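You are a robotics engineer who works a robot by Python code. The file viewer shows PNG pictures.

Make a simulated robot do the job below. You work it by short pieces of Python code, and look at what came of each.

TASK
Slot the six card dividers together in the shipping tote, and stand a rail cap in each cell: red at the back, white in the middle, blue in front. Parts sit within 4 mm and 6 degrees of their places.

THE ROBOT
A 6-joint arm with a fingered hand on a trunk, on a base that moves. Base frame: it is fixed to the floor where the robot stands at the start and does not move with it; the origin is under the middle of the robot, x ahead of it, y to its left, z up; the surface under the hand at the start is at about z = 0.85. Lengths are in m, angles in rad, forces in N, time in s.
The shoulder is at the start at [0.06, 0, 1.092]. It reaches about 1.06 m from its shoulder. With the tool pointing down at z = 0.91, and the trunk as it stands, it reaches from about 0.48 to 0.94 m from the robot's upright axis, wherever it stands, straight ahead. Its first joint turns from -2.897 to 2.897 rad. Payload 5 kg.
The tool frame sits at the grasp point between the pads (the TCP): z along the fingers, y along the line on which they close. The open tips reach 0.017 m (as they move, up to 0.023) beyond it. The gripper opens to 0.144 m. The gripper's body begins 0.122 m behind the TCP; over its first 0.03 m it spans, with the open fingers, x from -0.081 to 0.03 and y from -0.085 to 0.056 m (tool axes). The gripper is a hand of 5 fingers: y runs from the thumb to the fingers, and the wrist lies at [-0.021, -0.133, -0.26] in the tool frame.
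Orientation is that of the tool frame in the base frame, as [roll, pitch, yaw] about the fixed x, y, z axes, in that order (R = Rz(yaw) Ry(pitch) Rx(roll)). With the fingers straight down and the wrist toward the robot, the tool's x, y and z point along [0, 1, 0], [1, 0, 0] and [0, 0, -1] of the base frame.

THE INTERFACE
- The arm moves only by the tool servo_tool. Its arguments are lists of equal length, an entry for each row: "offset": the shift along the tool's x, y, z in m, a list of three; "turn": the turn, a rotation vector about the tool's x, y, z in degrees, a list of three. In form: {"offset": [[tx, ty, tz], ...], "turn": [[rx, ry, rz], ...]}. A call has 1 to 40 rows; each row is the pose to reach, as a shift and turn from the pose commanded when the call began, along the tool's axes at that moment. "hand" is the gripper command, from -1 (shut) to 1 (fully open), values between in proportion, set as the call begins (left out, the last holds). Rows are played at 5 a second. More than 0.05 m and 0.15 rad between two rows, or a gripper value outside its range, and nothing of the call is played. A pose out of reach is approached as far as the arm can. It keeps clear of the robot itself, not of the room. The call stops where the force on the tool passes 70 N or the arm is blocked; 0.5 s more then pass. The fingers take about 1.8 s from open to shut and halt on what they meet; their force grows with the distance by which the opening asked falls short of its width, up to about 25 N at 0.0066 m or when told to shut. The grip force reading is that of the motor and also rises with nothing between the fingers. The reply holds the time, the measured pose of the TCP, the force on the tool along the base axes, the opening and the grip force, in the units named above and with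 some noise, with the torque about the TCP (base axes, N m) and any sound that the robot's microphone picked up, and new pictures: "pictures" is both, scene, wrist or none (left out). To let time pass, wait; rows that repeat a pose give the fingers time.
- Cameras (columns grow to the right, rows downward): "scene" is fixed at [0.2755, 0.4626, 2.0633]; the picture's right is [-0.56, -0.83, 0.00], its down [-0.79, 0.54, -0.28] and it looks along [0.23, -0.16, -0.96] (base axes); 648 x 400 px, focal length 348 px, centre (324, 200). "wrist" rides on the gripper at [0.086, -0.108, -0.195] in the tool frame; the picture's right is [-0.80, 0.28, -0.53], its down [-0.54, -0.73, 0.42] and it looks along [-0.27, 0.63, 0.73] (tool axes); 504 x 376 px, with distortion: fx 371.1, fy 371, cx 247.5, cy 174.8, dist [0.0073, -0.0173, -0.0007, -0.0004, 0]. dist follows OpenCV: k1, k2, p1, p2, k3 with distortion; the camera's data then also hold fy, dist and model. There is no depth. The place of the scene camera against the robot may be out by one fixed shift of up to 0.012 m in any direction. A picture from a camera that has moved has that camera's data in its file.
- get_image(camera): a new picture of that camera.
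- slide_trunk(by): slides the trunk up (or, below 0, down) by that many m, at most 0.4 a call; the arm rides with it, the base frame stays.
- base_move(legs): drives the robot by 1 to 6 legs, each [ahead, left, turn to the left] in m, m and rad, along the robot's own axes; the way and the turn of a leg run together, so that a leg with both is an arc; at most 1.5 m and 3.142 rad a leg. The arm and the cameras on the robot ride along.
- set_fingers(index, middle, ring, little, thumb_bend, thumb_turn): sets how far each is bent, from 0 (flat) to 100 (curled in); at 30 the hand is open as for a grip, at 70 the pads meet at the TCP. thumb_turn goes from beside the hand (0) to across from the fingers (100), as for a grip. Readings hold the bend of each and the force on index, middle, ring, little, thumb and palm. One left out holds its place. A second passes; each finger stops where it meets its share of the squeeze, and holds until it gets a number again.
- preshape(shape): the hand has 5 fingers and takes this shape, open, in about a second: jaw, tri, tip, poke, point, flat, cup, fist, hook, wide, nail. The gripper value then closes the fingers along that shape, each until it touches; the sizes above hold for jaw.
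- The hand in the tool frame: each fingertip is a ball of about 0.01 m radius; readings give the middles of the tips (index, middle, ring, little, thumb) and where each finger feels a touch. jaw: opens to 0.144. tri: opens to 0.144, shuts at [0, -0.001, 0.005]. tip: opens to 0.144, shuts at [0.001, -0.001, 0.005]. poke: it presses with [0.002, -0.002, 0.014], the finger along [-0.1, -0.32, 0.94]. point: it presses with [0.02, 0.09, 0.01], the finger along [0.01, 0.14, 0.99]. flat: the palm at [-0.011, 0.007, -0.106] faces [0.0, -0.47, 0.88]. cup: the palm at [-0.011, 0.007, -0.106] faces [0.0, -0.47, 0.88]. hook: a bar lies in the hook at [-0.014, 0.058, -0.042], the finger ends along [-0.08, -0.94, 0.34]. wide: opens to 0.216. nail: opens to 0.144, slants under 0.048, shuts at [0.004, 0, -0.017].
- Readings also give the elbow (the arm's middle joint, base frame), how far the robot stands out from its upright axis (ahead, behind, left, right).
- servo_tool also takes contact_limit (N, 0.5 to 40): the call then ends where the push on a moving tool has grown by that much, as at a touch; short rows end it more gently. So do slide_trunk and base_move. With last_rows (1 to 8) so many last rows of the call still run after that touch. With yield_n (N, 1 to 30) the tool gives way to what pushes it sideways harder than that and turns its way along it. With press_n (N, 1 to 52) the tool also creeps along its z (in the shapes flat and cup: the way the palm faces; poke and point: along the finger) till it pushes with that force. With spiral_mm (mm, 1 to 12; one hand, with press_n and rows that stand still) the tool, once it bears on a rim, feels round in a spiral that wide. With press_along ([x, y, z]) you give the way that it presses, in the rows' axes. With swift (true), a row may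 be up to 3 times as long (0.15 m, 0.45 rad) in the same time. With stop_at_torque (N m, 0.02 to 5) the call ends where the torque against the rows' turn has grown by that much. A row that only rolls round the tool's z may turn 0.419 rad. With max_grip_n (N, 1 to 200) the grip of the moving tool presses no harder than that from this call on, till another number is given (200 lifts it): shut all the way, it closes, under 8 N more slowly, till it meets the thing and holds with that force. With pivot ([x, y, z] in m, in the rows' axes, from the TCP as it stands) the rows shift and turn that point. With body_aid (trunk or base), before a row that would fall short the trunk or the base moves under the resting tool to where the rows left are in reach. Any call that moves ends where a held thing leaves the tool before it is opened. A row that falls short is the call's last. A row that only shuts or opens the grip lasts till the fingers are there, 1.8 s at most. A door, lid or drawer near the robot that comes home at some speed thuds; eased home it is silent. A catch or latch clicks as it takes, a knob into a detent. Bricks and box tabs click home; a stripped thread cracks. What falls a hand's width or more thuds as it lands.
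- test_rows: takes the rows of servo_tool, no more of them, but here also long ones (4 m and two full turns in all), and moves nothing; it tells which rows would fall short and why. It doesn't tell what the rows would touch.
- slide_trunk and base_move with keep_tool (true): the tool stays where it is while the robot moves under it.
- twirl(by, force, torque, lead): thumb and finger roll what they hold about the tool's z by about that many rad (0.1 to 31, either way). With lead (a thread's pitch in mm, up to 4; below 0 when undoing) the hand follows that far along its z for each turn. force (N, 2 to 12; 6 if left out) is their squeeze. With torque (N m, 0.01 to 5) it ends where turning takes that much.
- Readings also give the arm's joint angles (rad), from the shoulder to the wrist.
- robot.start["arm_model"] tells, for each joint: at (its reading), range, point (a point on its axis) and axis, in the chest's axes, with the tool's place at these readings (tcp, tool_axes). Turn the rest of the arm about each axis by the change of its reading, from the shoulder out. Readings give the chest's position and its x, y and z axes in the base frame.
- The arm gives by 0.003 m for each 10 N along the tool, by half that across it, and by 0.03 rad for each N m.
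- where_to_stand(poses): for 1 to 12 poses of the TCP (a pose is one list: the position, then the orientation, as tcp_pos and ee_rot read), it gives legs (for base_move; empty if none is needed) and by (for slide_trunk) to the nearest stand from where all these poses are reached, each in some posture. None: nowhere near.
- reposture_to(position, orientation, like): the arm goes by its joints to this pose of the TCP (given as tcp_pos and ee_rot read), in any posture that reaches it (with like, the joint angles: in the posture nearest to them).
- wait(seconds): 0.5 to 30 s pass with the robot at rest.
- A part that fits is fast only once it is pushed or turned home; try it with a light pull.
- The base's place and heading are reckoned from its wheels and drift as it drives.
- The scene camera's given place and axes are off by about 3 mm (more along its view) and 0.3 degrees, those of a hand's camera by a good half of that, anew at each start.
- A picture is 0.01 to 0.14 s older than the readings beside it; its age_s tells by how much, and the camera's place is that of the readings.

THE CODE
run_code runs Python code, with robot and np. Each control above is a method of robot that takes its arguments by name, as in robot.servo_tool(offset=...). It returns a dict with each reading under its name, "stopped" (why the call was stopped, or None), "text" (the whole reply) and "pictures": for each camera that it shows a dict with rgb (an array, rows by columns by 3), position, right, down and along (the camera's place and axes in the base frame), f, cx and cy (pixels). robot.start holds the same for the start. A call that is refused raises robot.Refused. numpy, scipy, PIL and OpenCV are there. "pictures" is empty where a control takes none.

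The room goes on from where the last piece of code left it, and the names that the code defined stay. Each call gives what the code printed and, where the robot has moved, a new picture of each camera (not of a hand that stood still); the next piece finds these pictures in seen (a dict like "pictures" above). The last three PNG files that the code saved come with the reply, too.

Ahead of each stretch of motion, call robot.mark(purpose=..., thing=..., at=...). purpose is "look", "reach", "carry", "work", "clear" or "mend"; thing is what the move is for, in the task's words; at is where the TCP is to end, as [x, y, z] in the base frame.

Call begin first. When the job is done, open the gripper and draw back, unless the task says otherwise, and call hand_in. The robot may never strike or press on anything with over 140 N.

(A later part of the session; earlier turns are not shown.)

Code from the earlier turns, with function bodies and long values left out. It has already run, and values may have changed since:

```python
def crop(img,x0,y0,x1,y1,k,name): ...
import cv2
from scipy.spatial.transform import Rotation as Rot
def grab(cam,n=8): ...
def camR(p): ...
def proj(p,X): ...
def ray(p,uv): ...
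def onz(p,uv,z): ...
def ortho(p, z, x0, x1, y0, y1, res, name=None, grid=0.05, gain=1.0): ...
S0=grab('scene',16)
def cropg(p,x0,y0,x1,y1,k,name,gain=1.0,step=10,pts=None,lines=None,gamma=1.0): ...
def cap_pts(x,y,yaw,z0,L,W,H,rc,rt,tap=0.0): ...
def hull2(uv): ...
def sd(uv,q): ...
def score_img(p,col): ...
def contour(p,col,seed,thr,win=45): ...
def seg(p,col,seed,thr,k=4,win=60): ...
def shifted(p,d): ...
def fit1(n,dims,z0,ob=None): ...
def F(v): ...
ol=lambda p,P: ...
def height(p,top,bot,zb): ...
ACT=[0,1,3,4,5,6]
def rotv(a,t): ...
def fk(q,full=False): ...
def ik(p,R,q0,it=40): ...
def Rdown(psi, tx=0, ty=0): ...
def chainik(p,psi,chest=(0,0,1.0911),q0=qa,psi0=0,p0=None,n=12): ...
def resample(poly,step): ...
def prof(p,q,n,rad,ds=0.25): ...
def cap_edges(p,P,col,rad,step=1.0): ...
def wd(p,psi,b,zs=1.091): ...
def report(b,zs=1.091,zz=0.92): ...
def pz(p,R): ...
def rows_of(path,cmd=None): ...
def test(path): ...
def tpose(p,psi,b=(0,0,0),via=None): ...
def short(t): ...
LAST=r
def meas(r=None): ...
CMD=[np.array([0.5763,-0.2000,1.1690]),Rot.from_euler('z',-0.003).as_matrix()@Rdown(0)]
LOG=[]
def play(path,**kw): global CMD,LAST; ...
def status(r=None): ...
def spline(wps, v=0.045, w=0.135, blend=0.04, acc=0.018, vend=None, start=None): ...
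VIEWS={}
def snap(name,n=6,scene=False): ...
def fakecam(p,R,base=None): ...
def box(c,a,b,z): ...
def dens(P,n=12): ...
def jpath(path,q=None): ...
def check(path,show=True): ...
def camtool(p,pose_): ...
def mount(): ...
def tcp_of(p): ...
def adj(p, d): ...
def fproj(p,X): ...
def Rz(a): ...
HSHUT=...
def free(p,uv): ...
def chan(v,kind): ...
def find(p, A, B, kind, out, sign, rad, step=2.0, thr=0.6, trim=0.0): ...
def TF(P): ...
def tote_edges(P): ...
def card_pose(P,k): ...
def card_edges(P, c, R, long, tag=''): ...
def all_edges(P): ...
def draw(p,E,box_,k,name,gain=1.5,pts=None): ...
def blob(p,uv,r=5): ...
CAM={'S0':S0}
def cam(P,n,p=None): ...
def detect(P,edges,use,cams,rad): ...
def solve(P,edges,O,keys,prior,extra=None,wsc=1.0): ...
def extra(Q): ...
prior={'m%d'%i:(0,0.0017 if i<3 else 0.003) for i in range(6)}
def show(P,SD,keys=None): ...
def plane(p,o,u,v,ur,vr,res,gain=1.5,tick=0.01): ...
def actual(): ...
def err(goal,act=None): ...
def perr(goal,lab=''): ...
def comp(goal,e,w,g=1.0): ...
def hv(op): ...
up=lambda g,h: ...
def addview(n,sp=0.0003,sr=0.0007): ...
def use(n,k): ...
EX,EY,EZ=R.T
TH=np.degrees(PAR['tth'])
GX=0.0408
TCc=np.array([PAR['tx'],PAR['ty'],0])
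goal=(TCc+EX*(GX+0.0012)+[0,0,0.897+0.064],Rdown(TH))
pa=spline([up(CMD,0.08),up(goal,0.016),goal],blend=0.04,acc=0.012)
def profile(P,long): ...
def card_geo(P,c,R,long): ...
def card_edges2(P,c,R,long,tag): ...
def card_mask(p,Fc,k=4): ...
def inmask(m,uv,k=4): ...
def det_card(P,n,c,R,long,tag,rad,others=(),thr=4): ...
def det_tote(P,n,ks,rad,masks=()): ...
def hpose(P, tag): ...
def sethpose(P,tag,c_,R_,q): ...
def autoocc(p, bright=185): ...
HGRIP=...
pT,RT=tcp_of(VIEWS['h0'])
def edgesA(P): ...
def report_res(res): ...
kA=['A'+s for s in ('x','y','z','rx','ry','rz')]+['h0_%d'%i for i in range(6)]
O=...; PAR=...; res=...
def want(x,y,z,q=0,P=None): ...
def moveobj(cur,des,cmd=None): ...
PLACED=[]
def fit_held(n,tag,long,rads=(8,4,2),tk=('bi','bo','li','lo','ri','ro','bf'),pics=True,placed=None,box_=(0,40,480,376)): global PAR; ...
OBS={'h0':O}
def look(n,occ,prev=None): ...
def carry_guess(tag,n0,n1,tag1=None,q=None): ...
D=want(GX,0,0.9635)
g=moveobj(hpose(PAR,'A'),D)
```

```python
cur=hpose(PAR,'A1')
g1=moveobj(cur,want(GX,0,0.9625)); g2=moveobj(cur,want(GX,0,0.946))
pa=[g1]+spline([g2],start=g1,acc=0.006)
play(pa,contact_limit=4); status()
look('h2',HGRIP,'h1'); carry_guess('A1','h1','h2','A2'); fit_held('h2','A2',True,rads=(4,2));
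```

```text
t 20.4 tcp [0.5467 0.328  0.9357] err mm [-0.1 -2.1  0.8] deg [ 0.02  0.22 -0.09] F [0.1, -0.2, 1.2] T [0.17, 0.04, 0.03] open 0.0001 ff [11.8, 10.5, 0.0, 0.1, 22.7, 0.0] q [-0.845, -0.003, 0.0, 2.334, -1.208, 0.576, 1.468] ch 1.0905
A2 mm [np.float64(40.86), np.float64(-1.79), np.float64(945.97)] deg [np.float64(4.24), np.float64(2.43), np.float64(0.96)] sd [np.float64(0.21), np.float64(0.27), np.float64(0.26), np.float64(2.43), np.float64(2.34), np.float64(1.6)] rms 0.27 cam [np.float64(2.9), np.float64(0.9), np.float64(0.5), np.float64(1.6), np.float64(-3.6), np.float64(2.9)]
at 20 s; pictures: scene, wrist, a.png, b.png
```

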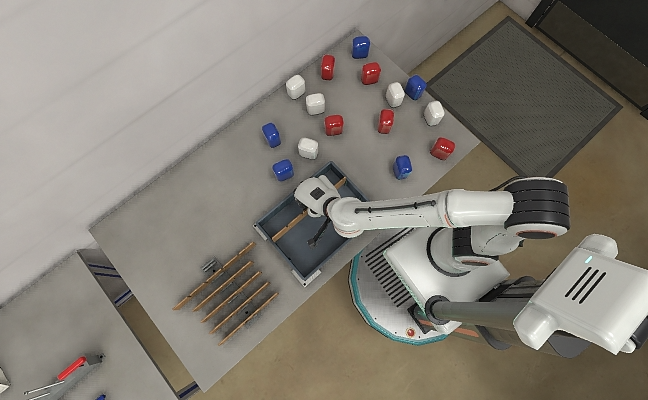

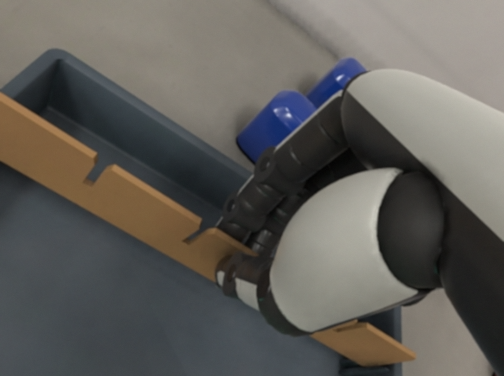

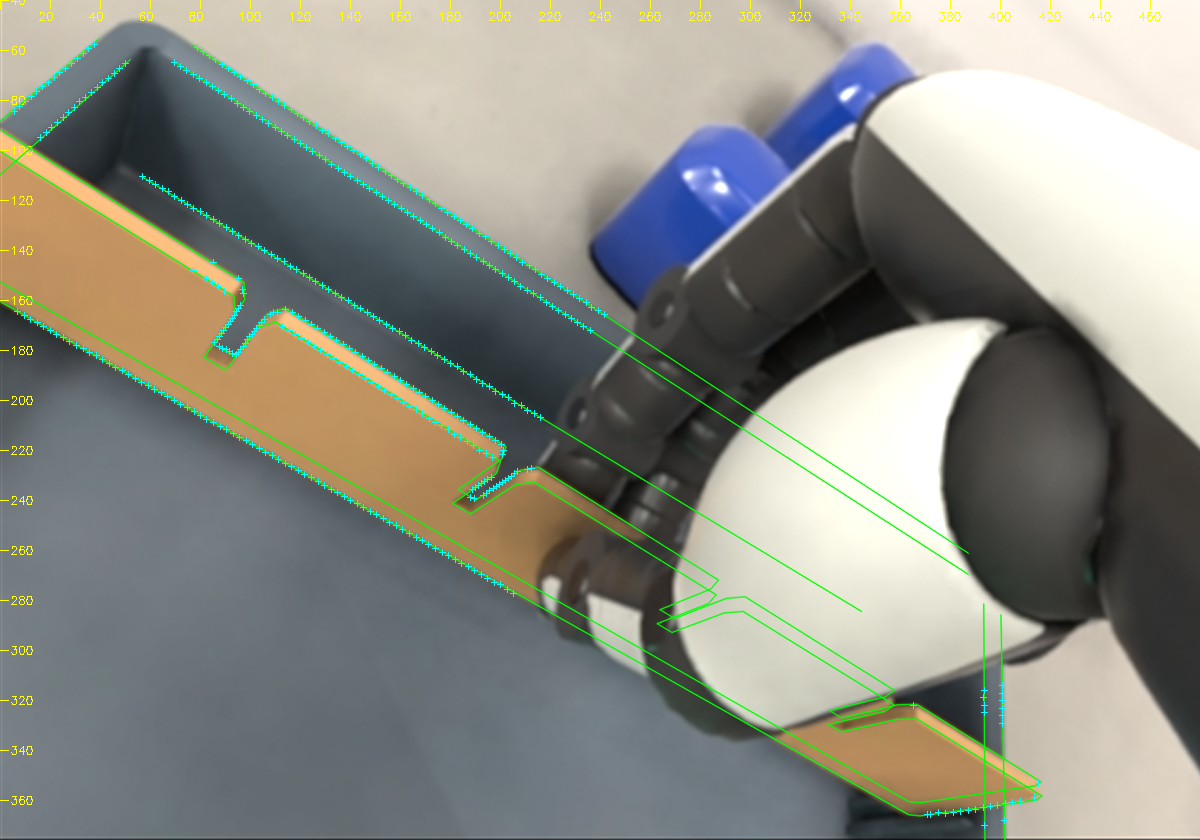

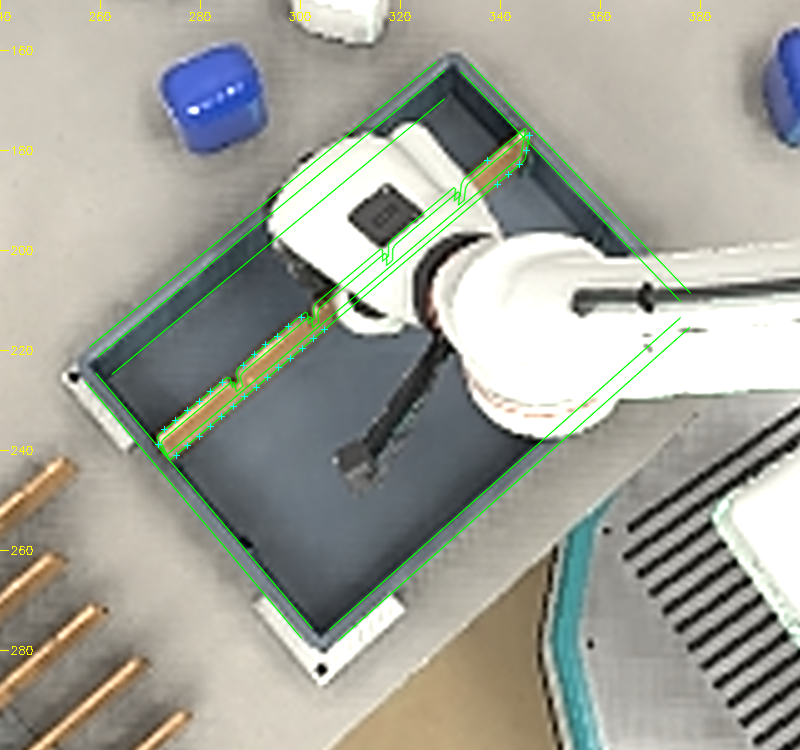

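```python
np.set_printoptions(suppress=True,linewidth=200)
B3=np.array([EX,EY,EZ])
def true_tcp(n):
    p=adj(CAM[n],np.array([PAR['%s_%d'%(n,i)] for i in range(6)])); return tcp_of(p)
def jerr(n):
    p=VIEWS[n]; r=p['r']; q=np.array(r['joint angles']); pc,Rc,pts,axs=fk(q,True)
    J=np.array([np.r_[np.cross(axs[i],pc-pts[i]),axs[i]] for i in ACT]).T
    for lab,a in (('read',tcp_of(p)),('true',true_tcp(n))):
        e,w=err(p['cmd'],a); print(n,lab,(B3@e*1e3).round(1),np.degrees(B3@w).round(2),'joint mrad',(np.linalg.solve(J,np.r_[e,w])*1e3).round(1),q[ACT] if lab=='read' else r['chest position'])
for n in ['v2','v3','v4','v5','h0','h1','h2']: jerr(n)
def ends(tag,long=True):
    c,R=TF(PAR); c_,R_=hpose(PAR,tag); L=PAR['kL'] if long else PAR['kS']
    return np.array([R.T@(c_+R_@[0,s*L,-h]-c) for s in (1,-1) for h in (PAR['kH'],0)]).round(4)*1e3
print(ends('A1'));print(ends('A2'))
for n,t in (('h0','A'),('h1','A1'),('h2','A2')):
    a=true_tcp(n); c_,R_=hpose(PAR,t); print((a[1].T@(c_-a[0])*1e3).round(1),np.degrees(Rot.from_matrix(R_@TF(PAR)[1].T@(a[1]@Rdown(TH).T).T).as_rotvec()@B3.T).round(2),VIEWS[n]['r']['fingertips'])
cropg(VIEWS['h2_s'],255,220,295,260,20,'a.png',gain=1.8,step=5)
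cropg(VIEWS['h2'],300,310,430,376,8,'b.png',gain=2.2);
```

```text
v2 read [ 3.1  1.1 -0.6] [0.12 0.07 0.04] joint mrad [ 1.9 12.3 -6.4  5.7 -6.8 -0.8] [-0.387 -0.559  2.414 -0.45   0.782  0.202]
v2 true [ 3.   1.  -0.7] [0.13 0.08 0.  ] joint mrad [ 1.7 11.9 -6.   5.1 -6.6  0.1] [0.1049, 0.0195, 1.0923]
v3 read [ 2.2 -0.2 -0.8] [-0.1   0.16 -0.08] joint mrad [ 4.7  5.8 -5.8  3.8 -0.1 -6.2] [-1.079  0.098  1.936 -0.979  0.979  1.112]
v3 true [ 2.4  0.  -0.5] [-0.09  0.13 -0.04] joint mrad [ 4.7  6.  -6.7  3.7  0.  -6.9] [0.1066, 0.0199, 1.0912]
v4 read [-0.9  1.4 -0.2] [0.19 0.13 0.01] joint mrad [-0.8  0.8 -1.3  4.  -1.6  0.9] [-1.173  0.716  1.161 -0.984  1.189  1.007]
v4 true [-0.7  1.1 -0.1] [ 0.19  0.13 -0.02] joint mrad [-0.3  0.6 -1.3  4.  -1.3  0.7] [0.1056, 0.0201, 1.0915]
v5 read [ 1.6 -0.8 -0.6] [0.12 0.21 0.04] joint mrad [ 4.1  0.6 -0.5  6.9 -4.3 -4. ] [-1.157  0.963  0.88  -0.972  1.204  0.956]
v5 true [ 1.4 -0.7 -1. ] [0.12 0.21 0.08] joint mrad [ 3.9  0.4  0.5  7.2 -5.3 -3.5] [0.1058, 0.0203, 1.0915]
h0 read [-1.6  1.7 -0.6] [0.23 0.08 0.11] joint mrad [-3.  -0.9  2.4  2.9 -3.7  3.3] [-0.824 -0.04   2.283 -1.007  0.614  1.199]
h0 true [ 0.1  0.7 -0.1] [0.38 0.06 0.17] joint mrad [  3.7  -1.3   1.7   8.1 -10.8  -2.8] [0.1056, 0.0201, 1.0905]
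h1 read [-1.  -0.2  0.7] [ 0.19  0.26 -0.13] joint mrad [  1.8  -3.5  -0.1  14.8   0.1 -12.1] [-0.84  -0.033  2.314 -1.134  0.604  1.368]
h1 true [ 1.6 -0.6  0. ] [ 0.36  0.17 -0.02] joint mrad [  8.8   0.4  -1.4  11.9 -11.1  -7.7] [0.1056, 0.02, 1.0905]
h2 read [0.4 0.3 0.2] [ 0.06  0.34 -0.04] joint mrad [  3.2   2.   -5.3  18.   -1.1 -17.9] [-0.845 -0.003  2.334 -1.208  0.576  1.468]
h2 true [ 0.9 -1.7  0.6] [ 0.34  0.33 -0.02] joint mrad [ 10.8  -3.3  -0.2  20.1 -11.2 -17.9] [0.1056, 0.02, 1.0905]
[[  42.8  162.5  914. ]
 [  43.   162.5  963.5]
 [  41.6 -165.1  914.1]
 [  41.8 -165.1  963.6]]
[[  36.2  165.2  908.8]
 [  38.4  161.5  958.1]
 [  41.2 -161.5  884.5]
 [  43.4 -165.1  933.8]]
[ -0.5  -1.  -11.3] [-0.8   2.18  1.05] [[0.0121, 0.0067, 0.0059], [-0.0131, 0.0075, 0.0048], [-0.0348, -0.0068, -0.0915], [-0.0527, -0.0069, -0.0993], [0.0001, -0.011, 0.0032]]
[ -0.5  -1.  -11.2] [-0.79  2.31  1.04] [[0.0121, 0.0067, 0.0059], [-0.0131, 0.0075, 0.0048], [-0.0348, -0.0068, -0.0915], [-0.0527, -0.0069, -0.0993], [0.0001, -0.011, 0.0032]]
[ -1.3  -0.2 -10.6] [3.47 4.54 2.09] [[0.0121, 0.0067, 0.0059], [-0.0105, 0.0081, 0.0065], [-0.0365, -0.0057, -0.0937], [-0.0522, -0.0071, -0.0998], [-0.0003, -0.0123, 0.0043]]
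at 20 s; pictures: a.png, b.png
```

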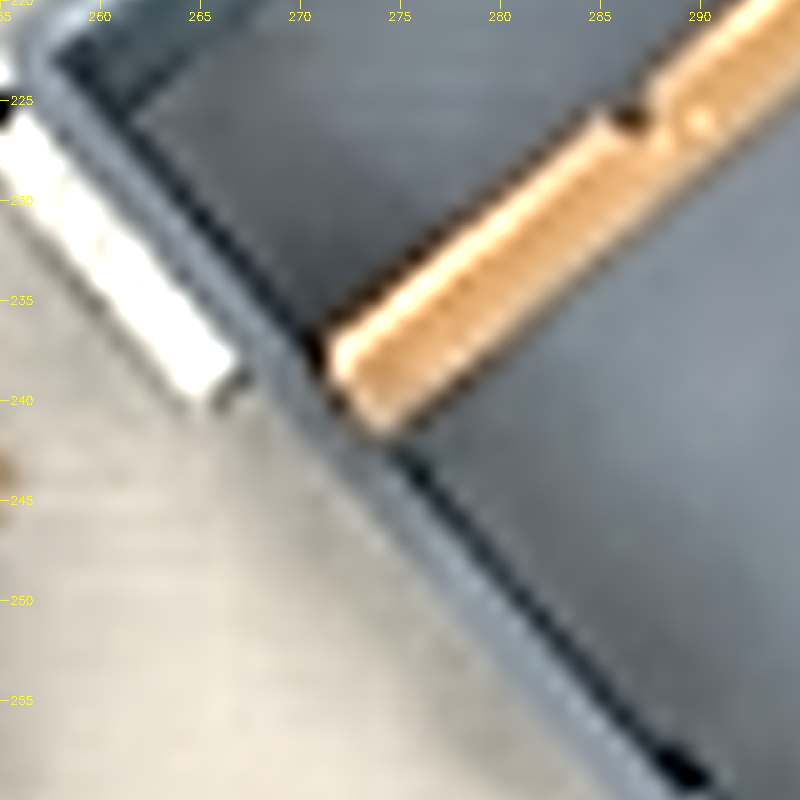

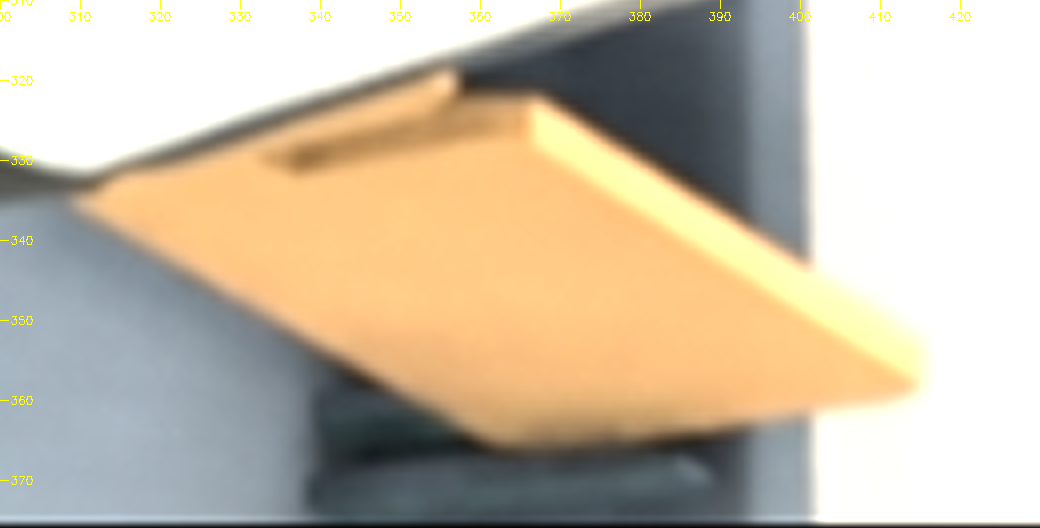

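```python
robot.mark(purpose='mend',thing='first long card divider',at=(CMD[0]-[0,0,0.039]).tolist())
def tilted(x,y,z,rx=0,ry=0,rz=0,q=0):
    c,R=TF(PAR); return c+R@np.array([x,y,z]),R@Rot.from_rotvec(np.radians([rx,ry,rz])).as_matrix()@Rz(q)
cur=hpose(PAR,'A2')
g=moveobj(cur,tilted(0.0408,-0.0017,0.952,3.6,1.2,0.5))
play(spline([g],acc=0.004)); status()
look('h3',HGRIP,'h2'); carry_guess('A2','h2','h3','A3'); fit_held('h3','A3',True,rads=(6,3,2)); print(ends('A3')); jerr('h3')
```

```text
t 21.6 tcp [0.5465 0.329  0.9414] err mm [-0.5 -1.1  0.5] deg [-0.31 -0.02 -0.06] F [-0.4, 0.2, -0.1] T [-0.06, 0.0, 0.01] open 0.0001 ff [10.8, 12.3, 0.0, 0.0, 23.1, 0.0] q [-0.867, -0.009, 0.0, 2.334, -1.258, 0.62, 1.501] ch 1.0905
A3 mm [np.float64(41.06), np.float64(-0.67), np.float64(951.7)] deg [np.float64(-0.27), np.float64(0.66), np.float64(0.18)] sd [np.float64(0.2), np.float64(0.27), np.float64(0.23), np.float64(1.73), np.float64(2.21), np.float64(1.48)] rms 0.2 cam [np.float64(2.9), np.float64(0.3), np.float64(1.2), np.float64(0.5), np.float64(-3.4), np.float64(1.1)]
[[  40.   162.9  901.4]
 [  40.5  163.1  950.9]
 [  41.  -164.7  903. ]
 [  41.6 -164.5  952.5]]
h3 read [0.3 0.7 0.2] [-0.18  0.01 -0.1 ] joint mrad [-3.   3.2 -4.3  0.9  7.  -3.3] [-0.867 -0.009  2.334 -1.258  0.62   1.501]
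h3 true [ 1.5 -1.4  0.4] [ 0.    0.07 -0.04] joint mrad [ 6.  -0.1 -1.6  5.2 -3.2 -7.7] [0.1056, 0.0201, 1.0905]
at 22 s; pictures: scene, wrist, a.png, b.png
```

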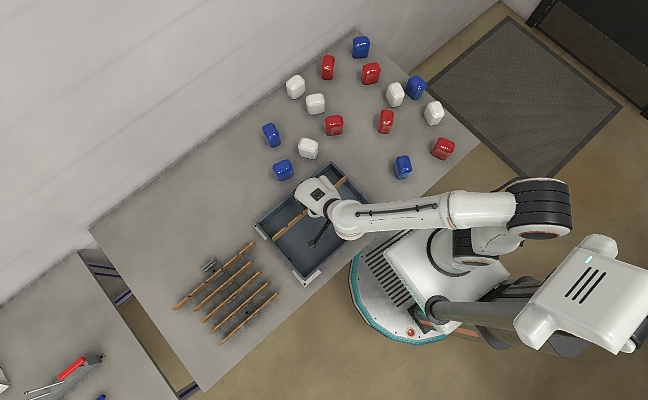

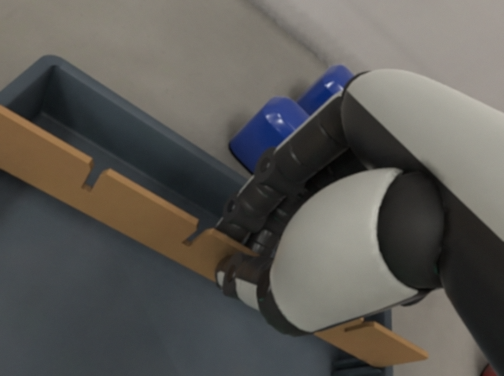

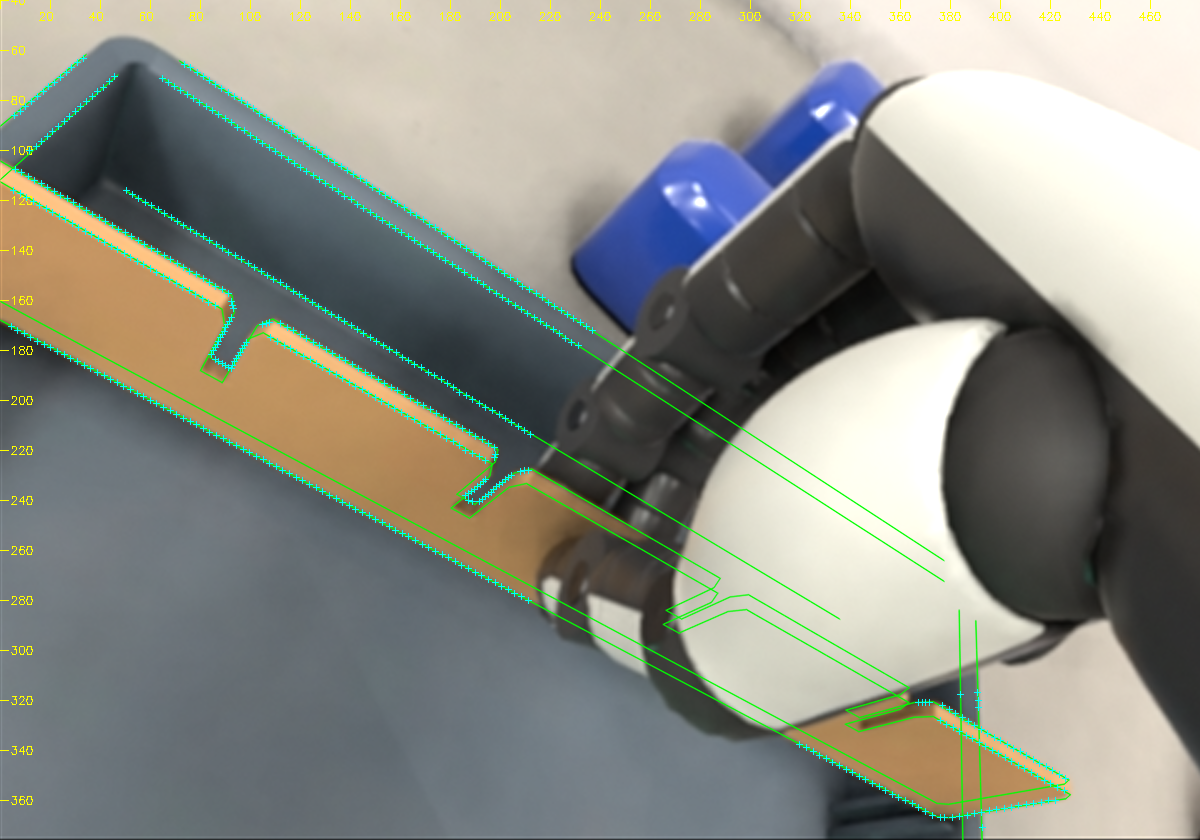

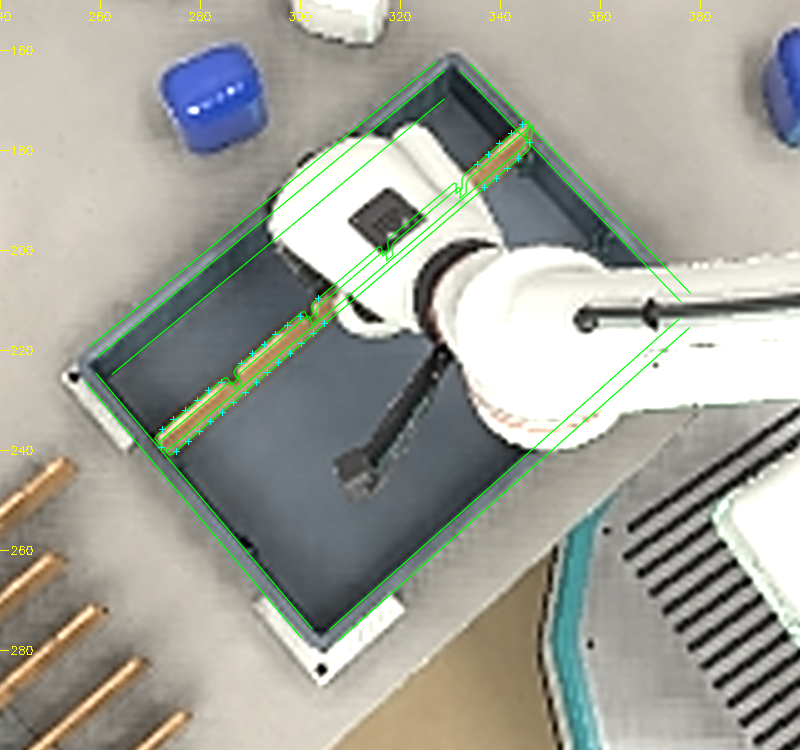

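```python
robot.mark(purpose='carry',thing='first long card divider',at=(CMD[0]-[0,0,0.046]).tolist())
cur=hpose(PAR,'A3')
g=moveobj(cur,tilted(0.0408,-0.0001,0.9043,-0.1,0.3,0.1))
play(spline([g],acc=0.008),contact_limit=5); status()
look('h4',HGRIP,'h3'); carry_guess('A3','h3','h4','A4'); fit_held('h4','A4',True,rads=(6,3,2)); print(ends('A4')); jerr('h4')
```

```text
STOPPED: stopped in row 4: the force on the tool changed by as much as was asked; the commanded pose now lies on the row's line, as far along as the tool got
t 24.3 tcp [0.546  0.3289 0.8956] err mm [0. 0. 0.] deg [0. 0. 0.] F [-0.3, 0.4, 0.0] T [0.0, 0.01, 0.01] open 0.0001 ff [12.0, 10.8, 0.1, 0.0, 23.0, 0.1] q [-0.867, 0.091, 0.0, 2.368, -1.48, 0.562, 1.785] ch 1.0905
A4 mm [np.float64(41.62), np.float64(-2.0), np.float64(905.21)] deg [np.float64(0.98), np.float64(0.7), np.float64(0.66)] sd [np.float64(0.23), np.float64(0.2), np.float64(0.2), np.float64(1.57), np.float64(2.54), np.float64(1.57)] rms 0.32 cam [np.float64(2.5), np.float64(-1.4), np.float64(0.7), np.float64(-3.4), np.float64(-6.5), np.float64(-0.6)]
[[  39.1  162.6  858.5]
 [  39.8  161.8  908. ]
 [  42.9 -164.9  852.9]
 [  43.5 -165.8  902.4]]
h4 read [ 2.  -0.1 -0.7] [ 0.04 -0.04 -0.14] joint mrad [ 3.1  5.3 -3.7 -4.7 -1.2  5.5] [-0.867  0.091  2.368 -1.48   0.562  1.785]
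h4 true [ 2.9 -0.7 -0.3] [ 0.24  0.32 -0.05] joint mrad [ 11.4   3.9  -6.5  12.2 -12.5 -11. ] [0.1056, 0.0201, 1.0905]
at 24 s; pictures: scene, wrist, a.png, b.png
```

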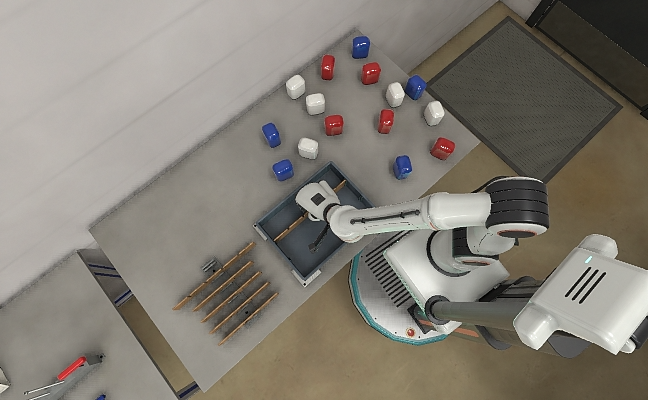

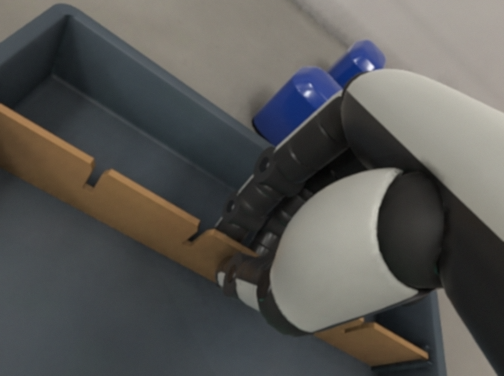

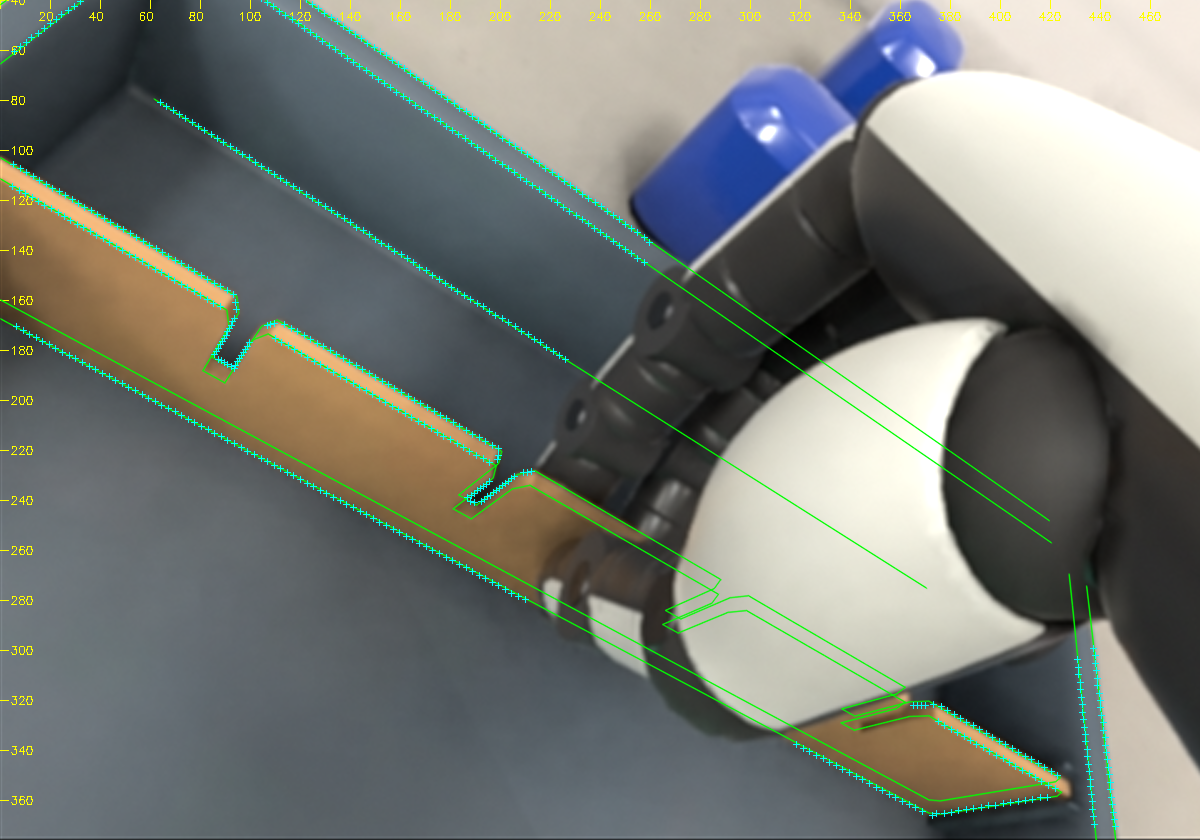

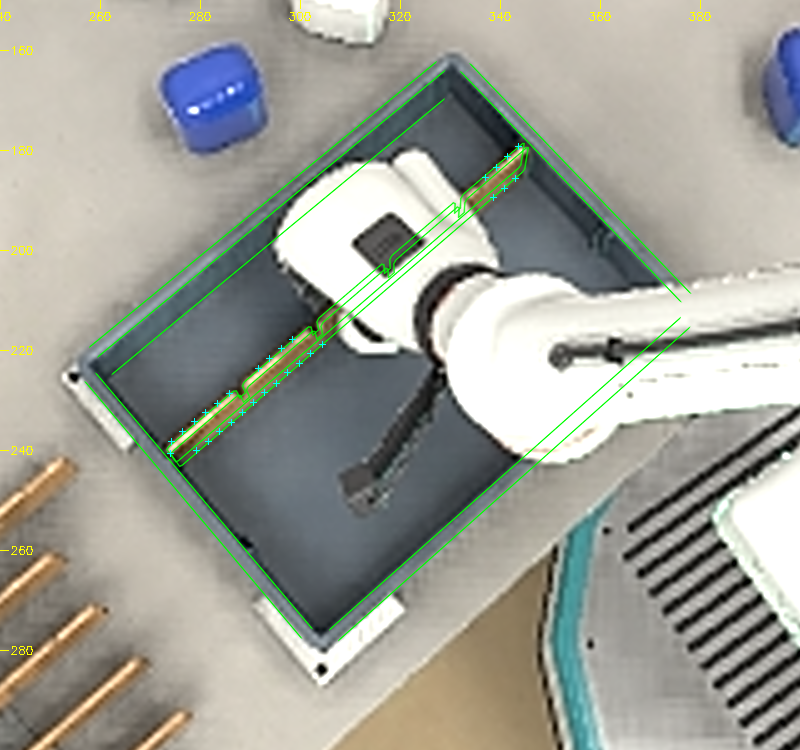

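```python
def play(path,**kw):
    global LAST,CMD
    o,t=rows_of(path); c0=CMD
    r=robot.servo_tool(offset=o,turn=t,**kw); LAST=r; LOG.append((path[-1],r))
    if r['stopped']:
        print('STOPPED:',r['stopped'][:90]); pm=actual()[0]
        import re
        m=re.search(r'row (\d+)',r['stopped'])
        if m and "row's line" in r['stopped']:
            i=int(m.group(1))-1; a=c0 if i==0 else path[i-1]; b=path[i]; d=b[0]-a[0]
            f=np.clip((pm-a[0])@d/max(d@d,1e-12),-1,1)
            CMD=[a[0]+f*d,Rot.from_rotvec(f*Rot.from_matrix(b[1]@a[1].T).as_rotvec()).as_matrix()@a[1]]
        else: print(r['stopped']); CMD=list(meas(r))
    else: CMD=[np.array(path[-1][0],float),np.array(path[-1][1])]
    return r
g=LOG[-1][0]; CMD=[np.r_[g[0][:2],actual()[0][2]],g[1]]; print(g[0],CMD[0])
def grasp_pose(k): return (np.array([PAR['c%dx'%k],PAR['c%dy'%k],PAR['zc']-0.009])+0.0008*EX,Rdown(TH-0.3))
G=grasp_pose(1)
robot.mark(purpose='clear',thing='first long card divider',at=up(CMD,0.05)[0].tolist())
play([CMD],hand=hv(0.02))
robot.mark(purpose='reach',thing='second long card divider',at=G[0].tolist())
pa=spline([up(CMD,0.058),up(G,0.058),up(G,0.029)],blend=0.05,vend=0.01)
if check(pa):
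    play(pa); status(); perr(CMD); print(LAST['fingertips'])
    p=snap('v7',scene=True); p['occ']=[HSHUT]
    E=all_edges(PAR); draw(cam(PAR,'v7',p),{k:e for k,e in E.items() if k[:2]!='c0'},(0,100,440,376),3,'a.png')
    sethpose(PAR,'L0',*want(GX,0,0.9058),0); E=tote_edges(PAR); E.update(card_edges2(PAR,*hpose(PAR,'L0'),True,'L0'))
    cropg(VIEWS['v7_s'],245,155,390,295,8,'b.png',gain=1.6)
```

```text
[0.54678123 0.33065343 0.89346593] [0.54678123 0.33065343 0.89485345]
rows 13 ok | min [-1.21 -0.01  1.02 -1.4   0.57  1.04] max [-0.86  0.88  2.36 -1.    1.21  1.69  0.  ] step [0.06 0.11 0.18 0.15 0.08 0.19]
t 28.9 tcp [0.5409 0.7118 0.9269] err mm [0.4 0.3 0.9] deg [-0.02  0.15  0.07] F [0.1, 0.5, 0.4] T [0.03, 0.01, -0.01] open 0.0217 ff [0.1, 0.0, 0.0, 0.1, 0.0, 0.0] q [-1.211, 0.878, 0.0, 1.028, -1.0, 1.187, 1.061] ch 1.0909
 err (tote axes) mm [-0.05  0.1   0.72] deg [0.11 0.2  0.03]
[[0.0135, 0.0196, 0.0058], [-0.0137, 0.0194, 0.0049], [-0.0349, -0.0103, -0.0787], [-0.0508, -0.0116, -0.0886], [0.0006, -0.0224, 0.0044]]
at 29 s; pictures: scene, wrist, a.png, b.png
```

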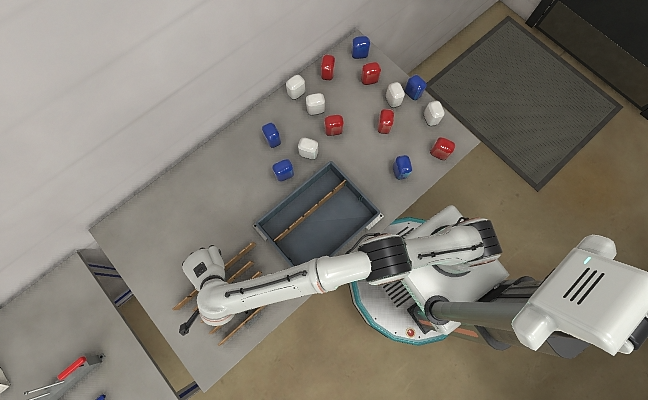

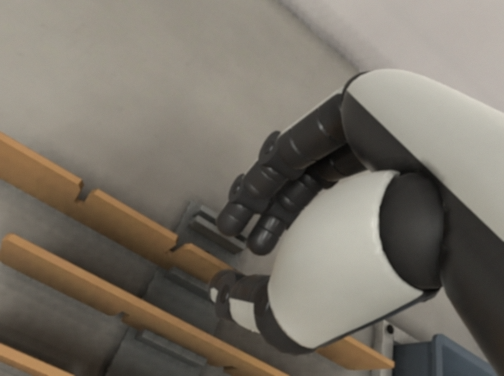

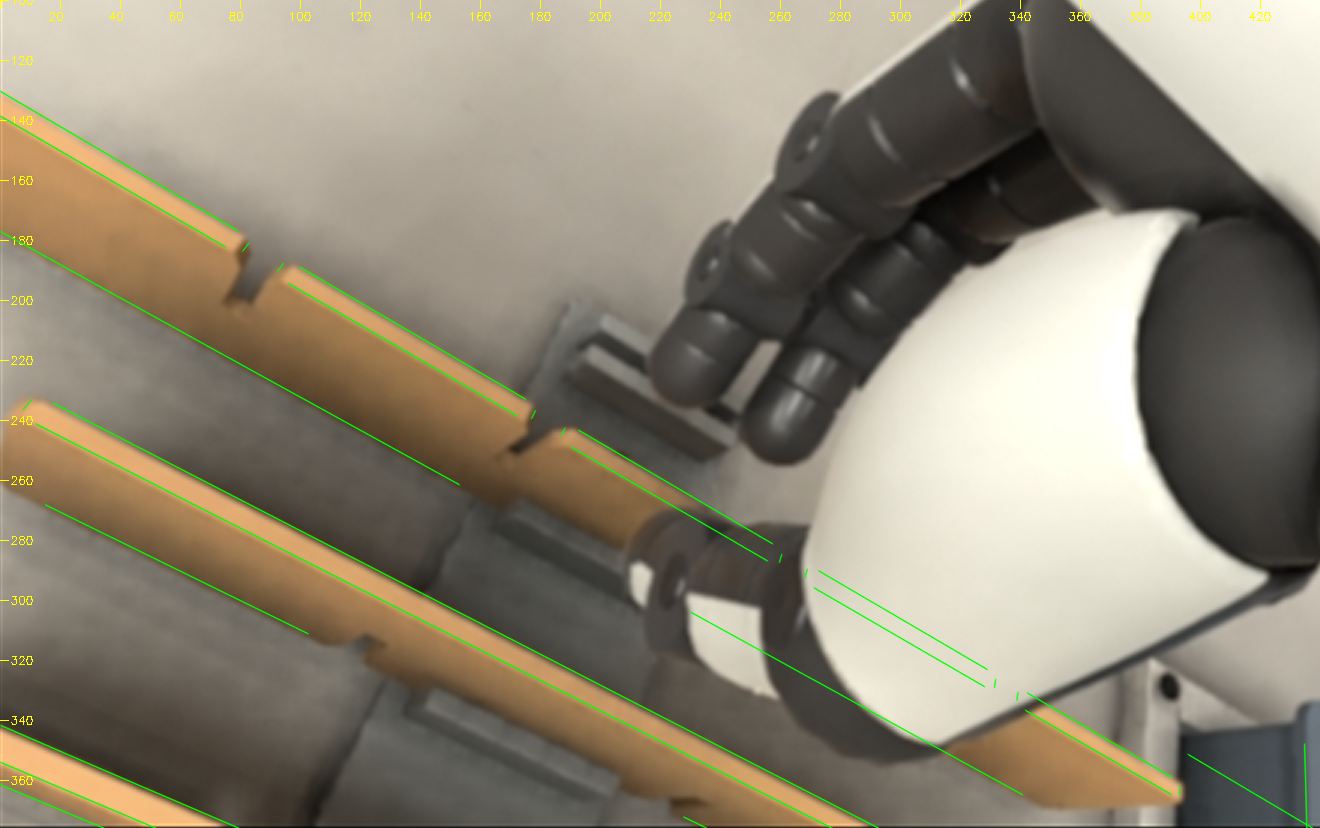

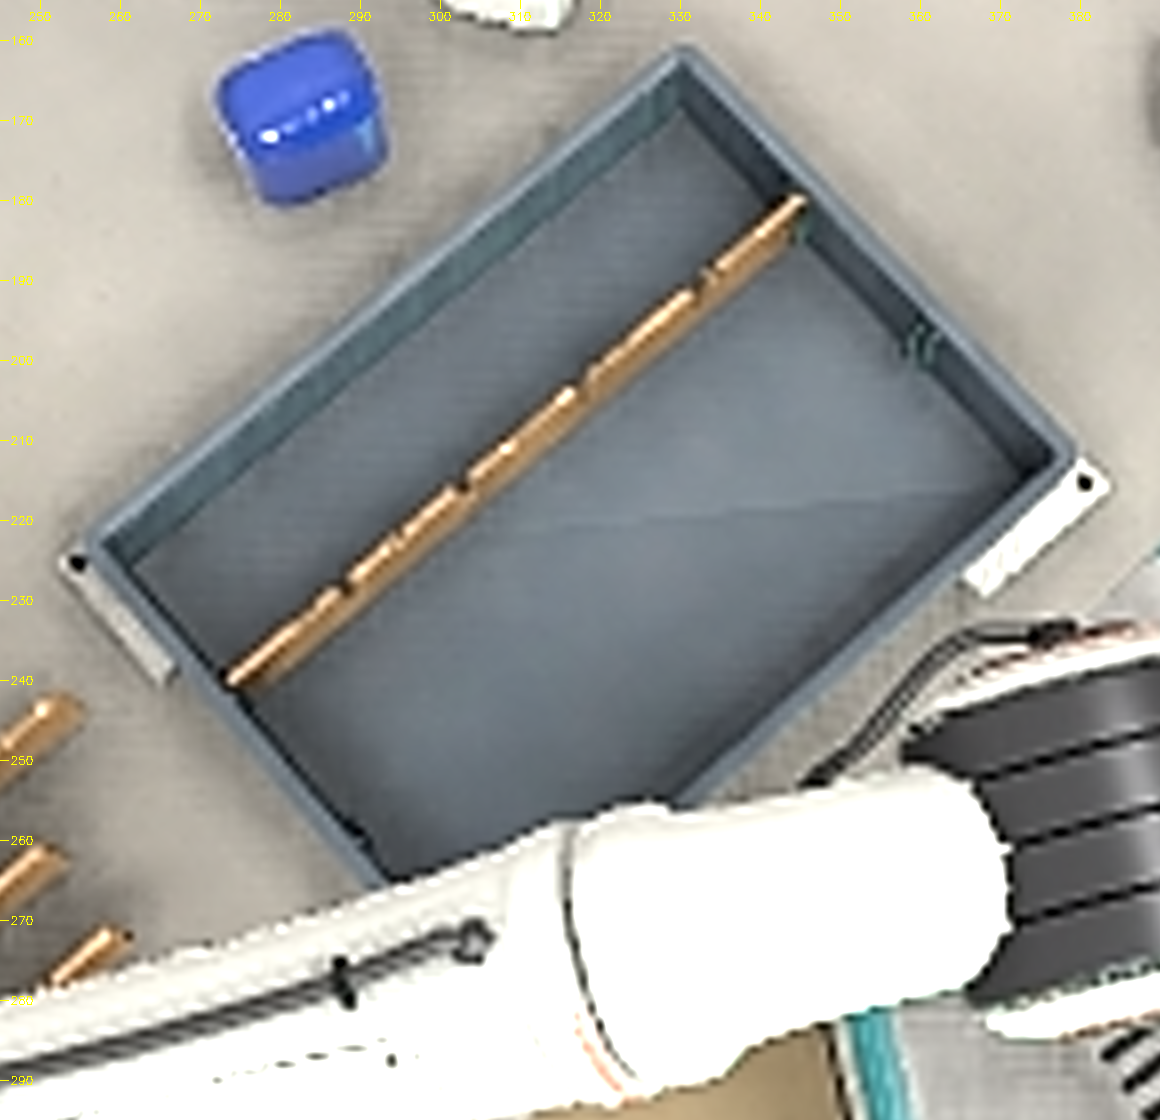

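```python
inh=(lambda a,b:(a[1].T@(b[0]-a[0]),a[1].T@b[1]))(true_tcp('h1'),hpose(PAR,'A1'))
def tool_for(des,inh):
    R=des[1]@inh[1].T; return des[0]-R@inh[0],R
goal=tool_for(want(-GX,0,0.9058),inh)
pa=spline([up(G,0.08),up(goal,0.08),goal],start=G)
check(pa); print(jpath(pa)[-6:].round(2))
e,w=err(CMD); g=comp(G,e,w*np.array([0,0,1]))
play(spline([g],acc=0.01)); perr(G)
play([CMD],hand=-1); status(); print(LAST['fingertips'])
```

```text
rows 14 ok | min [-1.21 -0.19  1.   -1.41  0.62  1.02] max [-1.01  0.89  2.53 -1.    1.23  1.81  0.  ] step [0.04 0.14 0.23 0.14 0.09 0.2 ]
[[-1.1   0.05  2.15 -1.11  0.85  1.39  0.  ]
 [-1.07 -0.06  2.28 -1.12  0.82  1.4   0.  ]
 [-1.03 -0.17  2.4  -1.12  0.78  1.39  0.  ]
 [-1.01 -0.19  2.49 -1.19  0.71  1.5   0.  ]
 [-1.01 -0.1   2.52 -1.33  0.65  1.7   0.  ]
 [-1.01 -0.06  2.53 -1.41  0.62  1.81  0.  ]]
 err (tote axes) mm [-0.17  0.06  1.38] deg [-0.04  0.19  0.  ]
t 31.7 tcp [0.5405 0.7125 0.8967] err mm [-0.1  1.1  0.5] deg [ 0.11  0.05 -0.01] F [1.1, 0.3, 1.2] T [0.06, -0.06, -0.04] open 0.001 ff [11.6, 9.9, 0.0, 0.0, 20.7, 0.1] q [-1.213, 0.909, 0.0, 1.049, -1.007, 1.138, 1.119] ch 1.0909
[[0.012, 0.006, 0.0062], [-0.0118, 0.007, 0.0046], [-0.0351, -0.01, -0.0856], [-0.0509, -0.0098, -0.0952], [-0.0006, -0.0122, 0.0025]]
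at 32 s; pictures: scene, wrist
```

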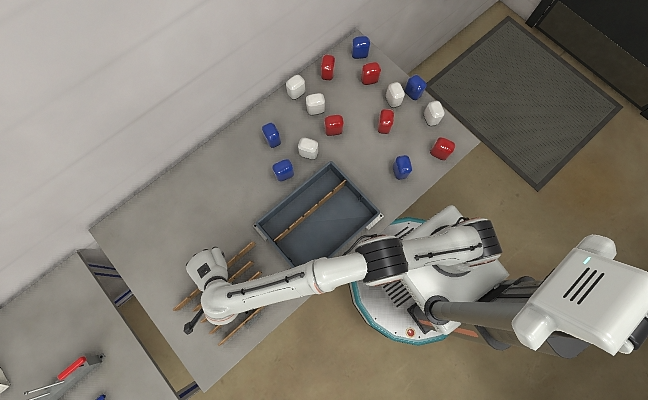

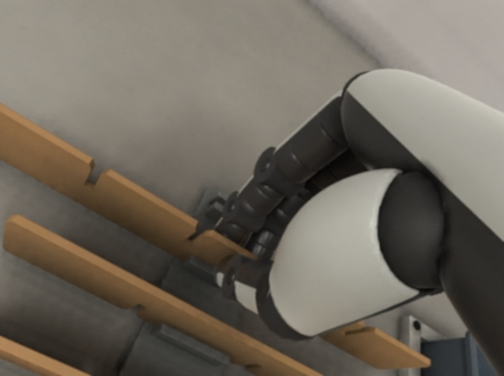

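```python
CAM['v7_s']=VIEWS['v7_s']; autoocc(CAM['v7_s'])
def fit_placed(tag,long,views,ks=('x','rz'),others=(),rads=(3,2)):
    global PAR
    ed=lambda P:card_edges2(P,*hpose(P,tag),long,tag)
    for rad in rads:
        O=[]
        for n in views: O+=det_card(PAR,n,*hpose(PAR,tag),long,tag,rad,[card_mask(cam(PAR,n),card_geo(PAR,*hpose(PAR,t),l)) for t,l in others])[0]
        PAR,SD,res=solve(PAR,ed,O,[tag+k for k in ks],{tag+'ry':(0,0.02),tag+'rx':(0,0.02)})
    print(tag,'mm',[float(round(PAR[tag+s]*1e3,2)) for s in 'xyz'],'deg',[float(round(np.degrees(PAR[tag+'r'+s]),2)) for s in 'xyz'],'rms',np.sqrt(np.mean(np.concatenate([r[3] for r in res])**2)).round(2))
fit_placed('L0',True,['v7_s'],('x','rz','ry'))
robot.mark(purpose='carry',thing='second long card divider',at=goal[0].tolist())
hov=tool_for(want(-GX-0.001,0,0.970),inh)
pa=spline([up(CMD,0.08),up(hov,0.018),hov],blend=0.04,acc=0.012,vend=0.008)
if check(pa):
    play(pa); status(); print(LAST['fingertips'])
    look('i0',HGRIP,'h1'); carry_guess('A1','h1','i0','B0'); fit_held('i0','B0',True,placed=[('L0',True)]); print(ends('B0')); jerr('i0')
```

```text
L0 mm [41.39, -0.0, 905.8] deg [0.0, -0.01, 0.11] rms 0.13
rows 15 ok | min [-1.21 -0.23  1.   -1.16  0.74  0.99] max [-1.01  0.9   2.48 -1.    1.25  1.44  0.  ] step [0.03 0.14 0.21 0.02 0.08 0.08]
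t 35.2 tcp [0.4666 0.3188 0.9609] err mm [-0.  -0.1  2. ] deg [-0.25 -0.05  0.05] F [-0.1, -0.1, -0.3] T [0.04, 0.0, 0.01] open 0.0011 ff [11.3, 9.8, 0.1, 0.1, 21.1, 0.0] q [-1.018, -0.213, 0.0, 2.471, -1.154, 0.745, 1.436] ch 1.0904
[[0.012, 0.006, 0.0062], [-0.0129, 0.0072, 0.0048], [-0.0356, -0.0062, -0.0932], [-0.0531, -0.0079, -0.1004], [-0.0006, -0.0122, 0.0025]]
B0 mm [np.float64(-39.23), np.float64(0.18), np.float64(970.0)] deg [np.float64(-0.64), np.float64(1.56), np.float64(-0.3)] sd [np.float64(0.18), np.float64(0.23), np.float64(0.3), np.float64(1.86), np.float64(1.89), np.float64(1.35)] rms 0.38 cam [np.float64(-0.6), np.float64(-3.6), np.float64(3.3), np.float64(-6.5), np.float64(2.0), np.float64(-2.7)]
[[ -39.8  163.4  918.7]
 [ -38.4  164.   968.2]
 [ -41.4 -164.2  922.4]
 [ -40.1 -163.6  971.8]]
i0 read [-0.3  0.2  1.2] [-0.19 -0.03 -0.05] joint mrad [-3.6 -0.7 -3.   1.   8.8 -5.6] [-1.018 -0.213  2.471 -1.154  0.745  1.436]
i0 true [3.1 0.4 0.1] [-0.46  0.25 -0.2 ] joint mrad [  4.4  13.2 -14.4   7.    7.1 -15.6] [0.1049, 0.0196, 1.0904]
at 35 s; pictures: scene, wrist, a.png, b.png
```

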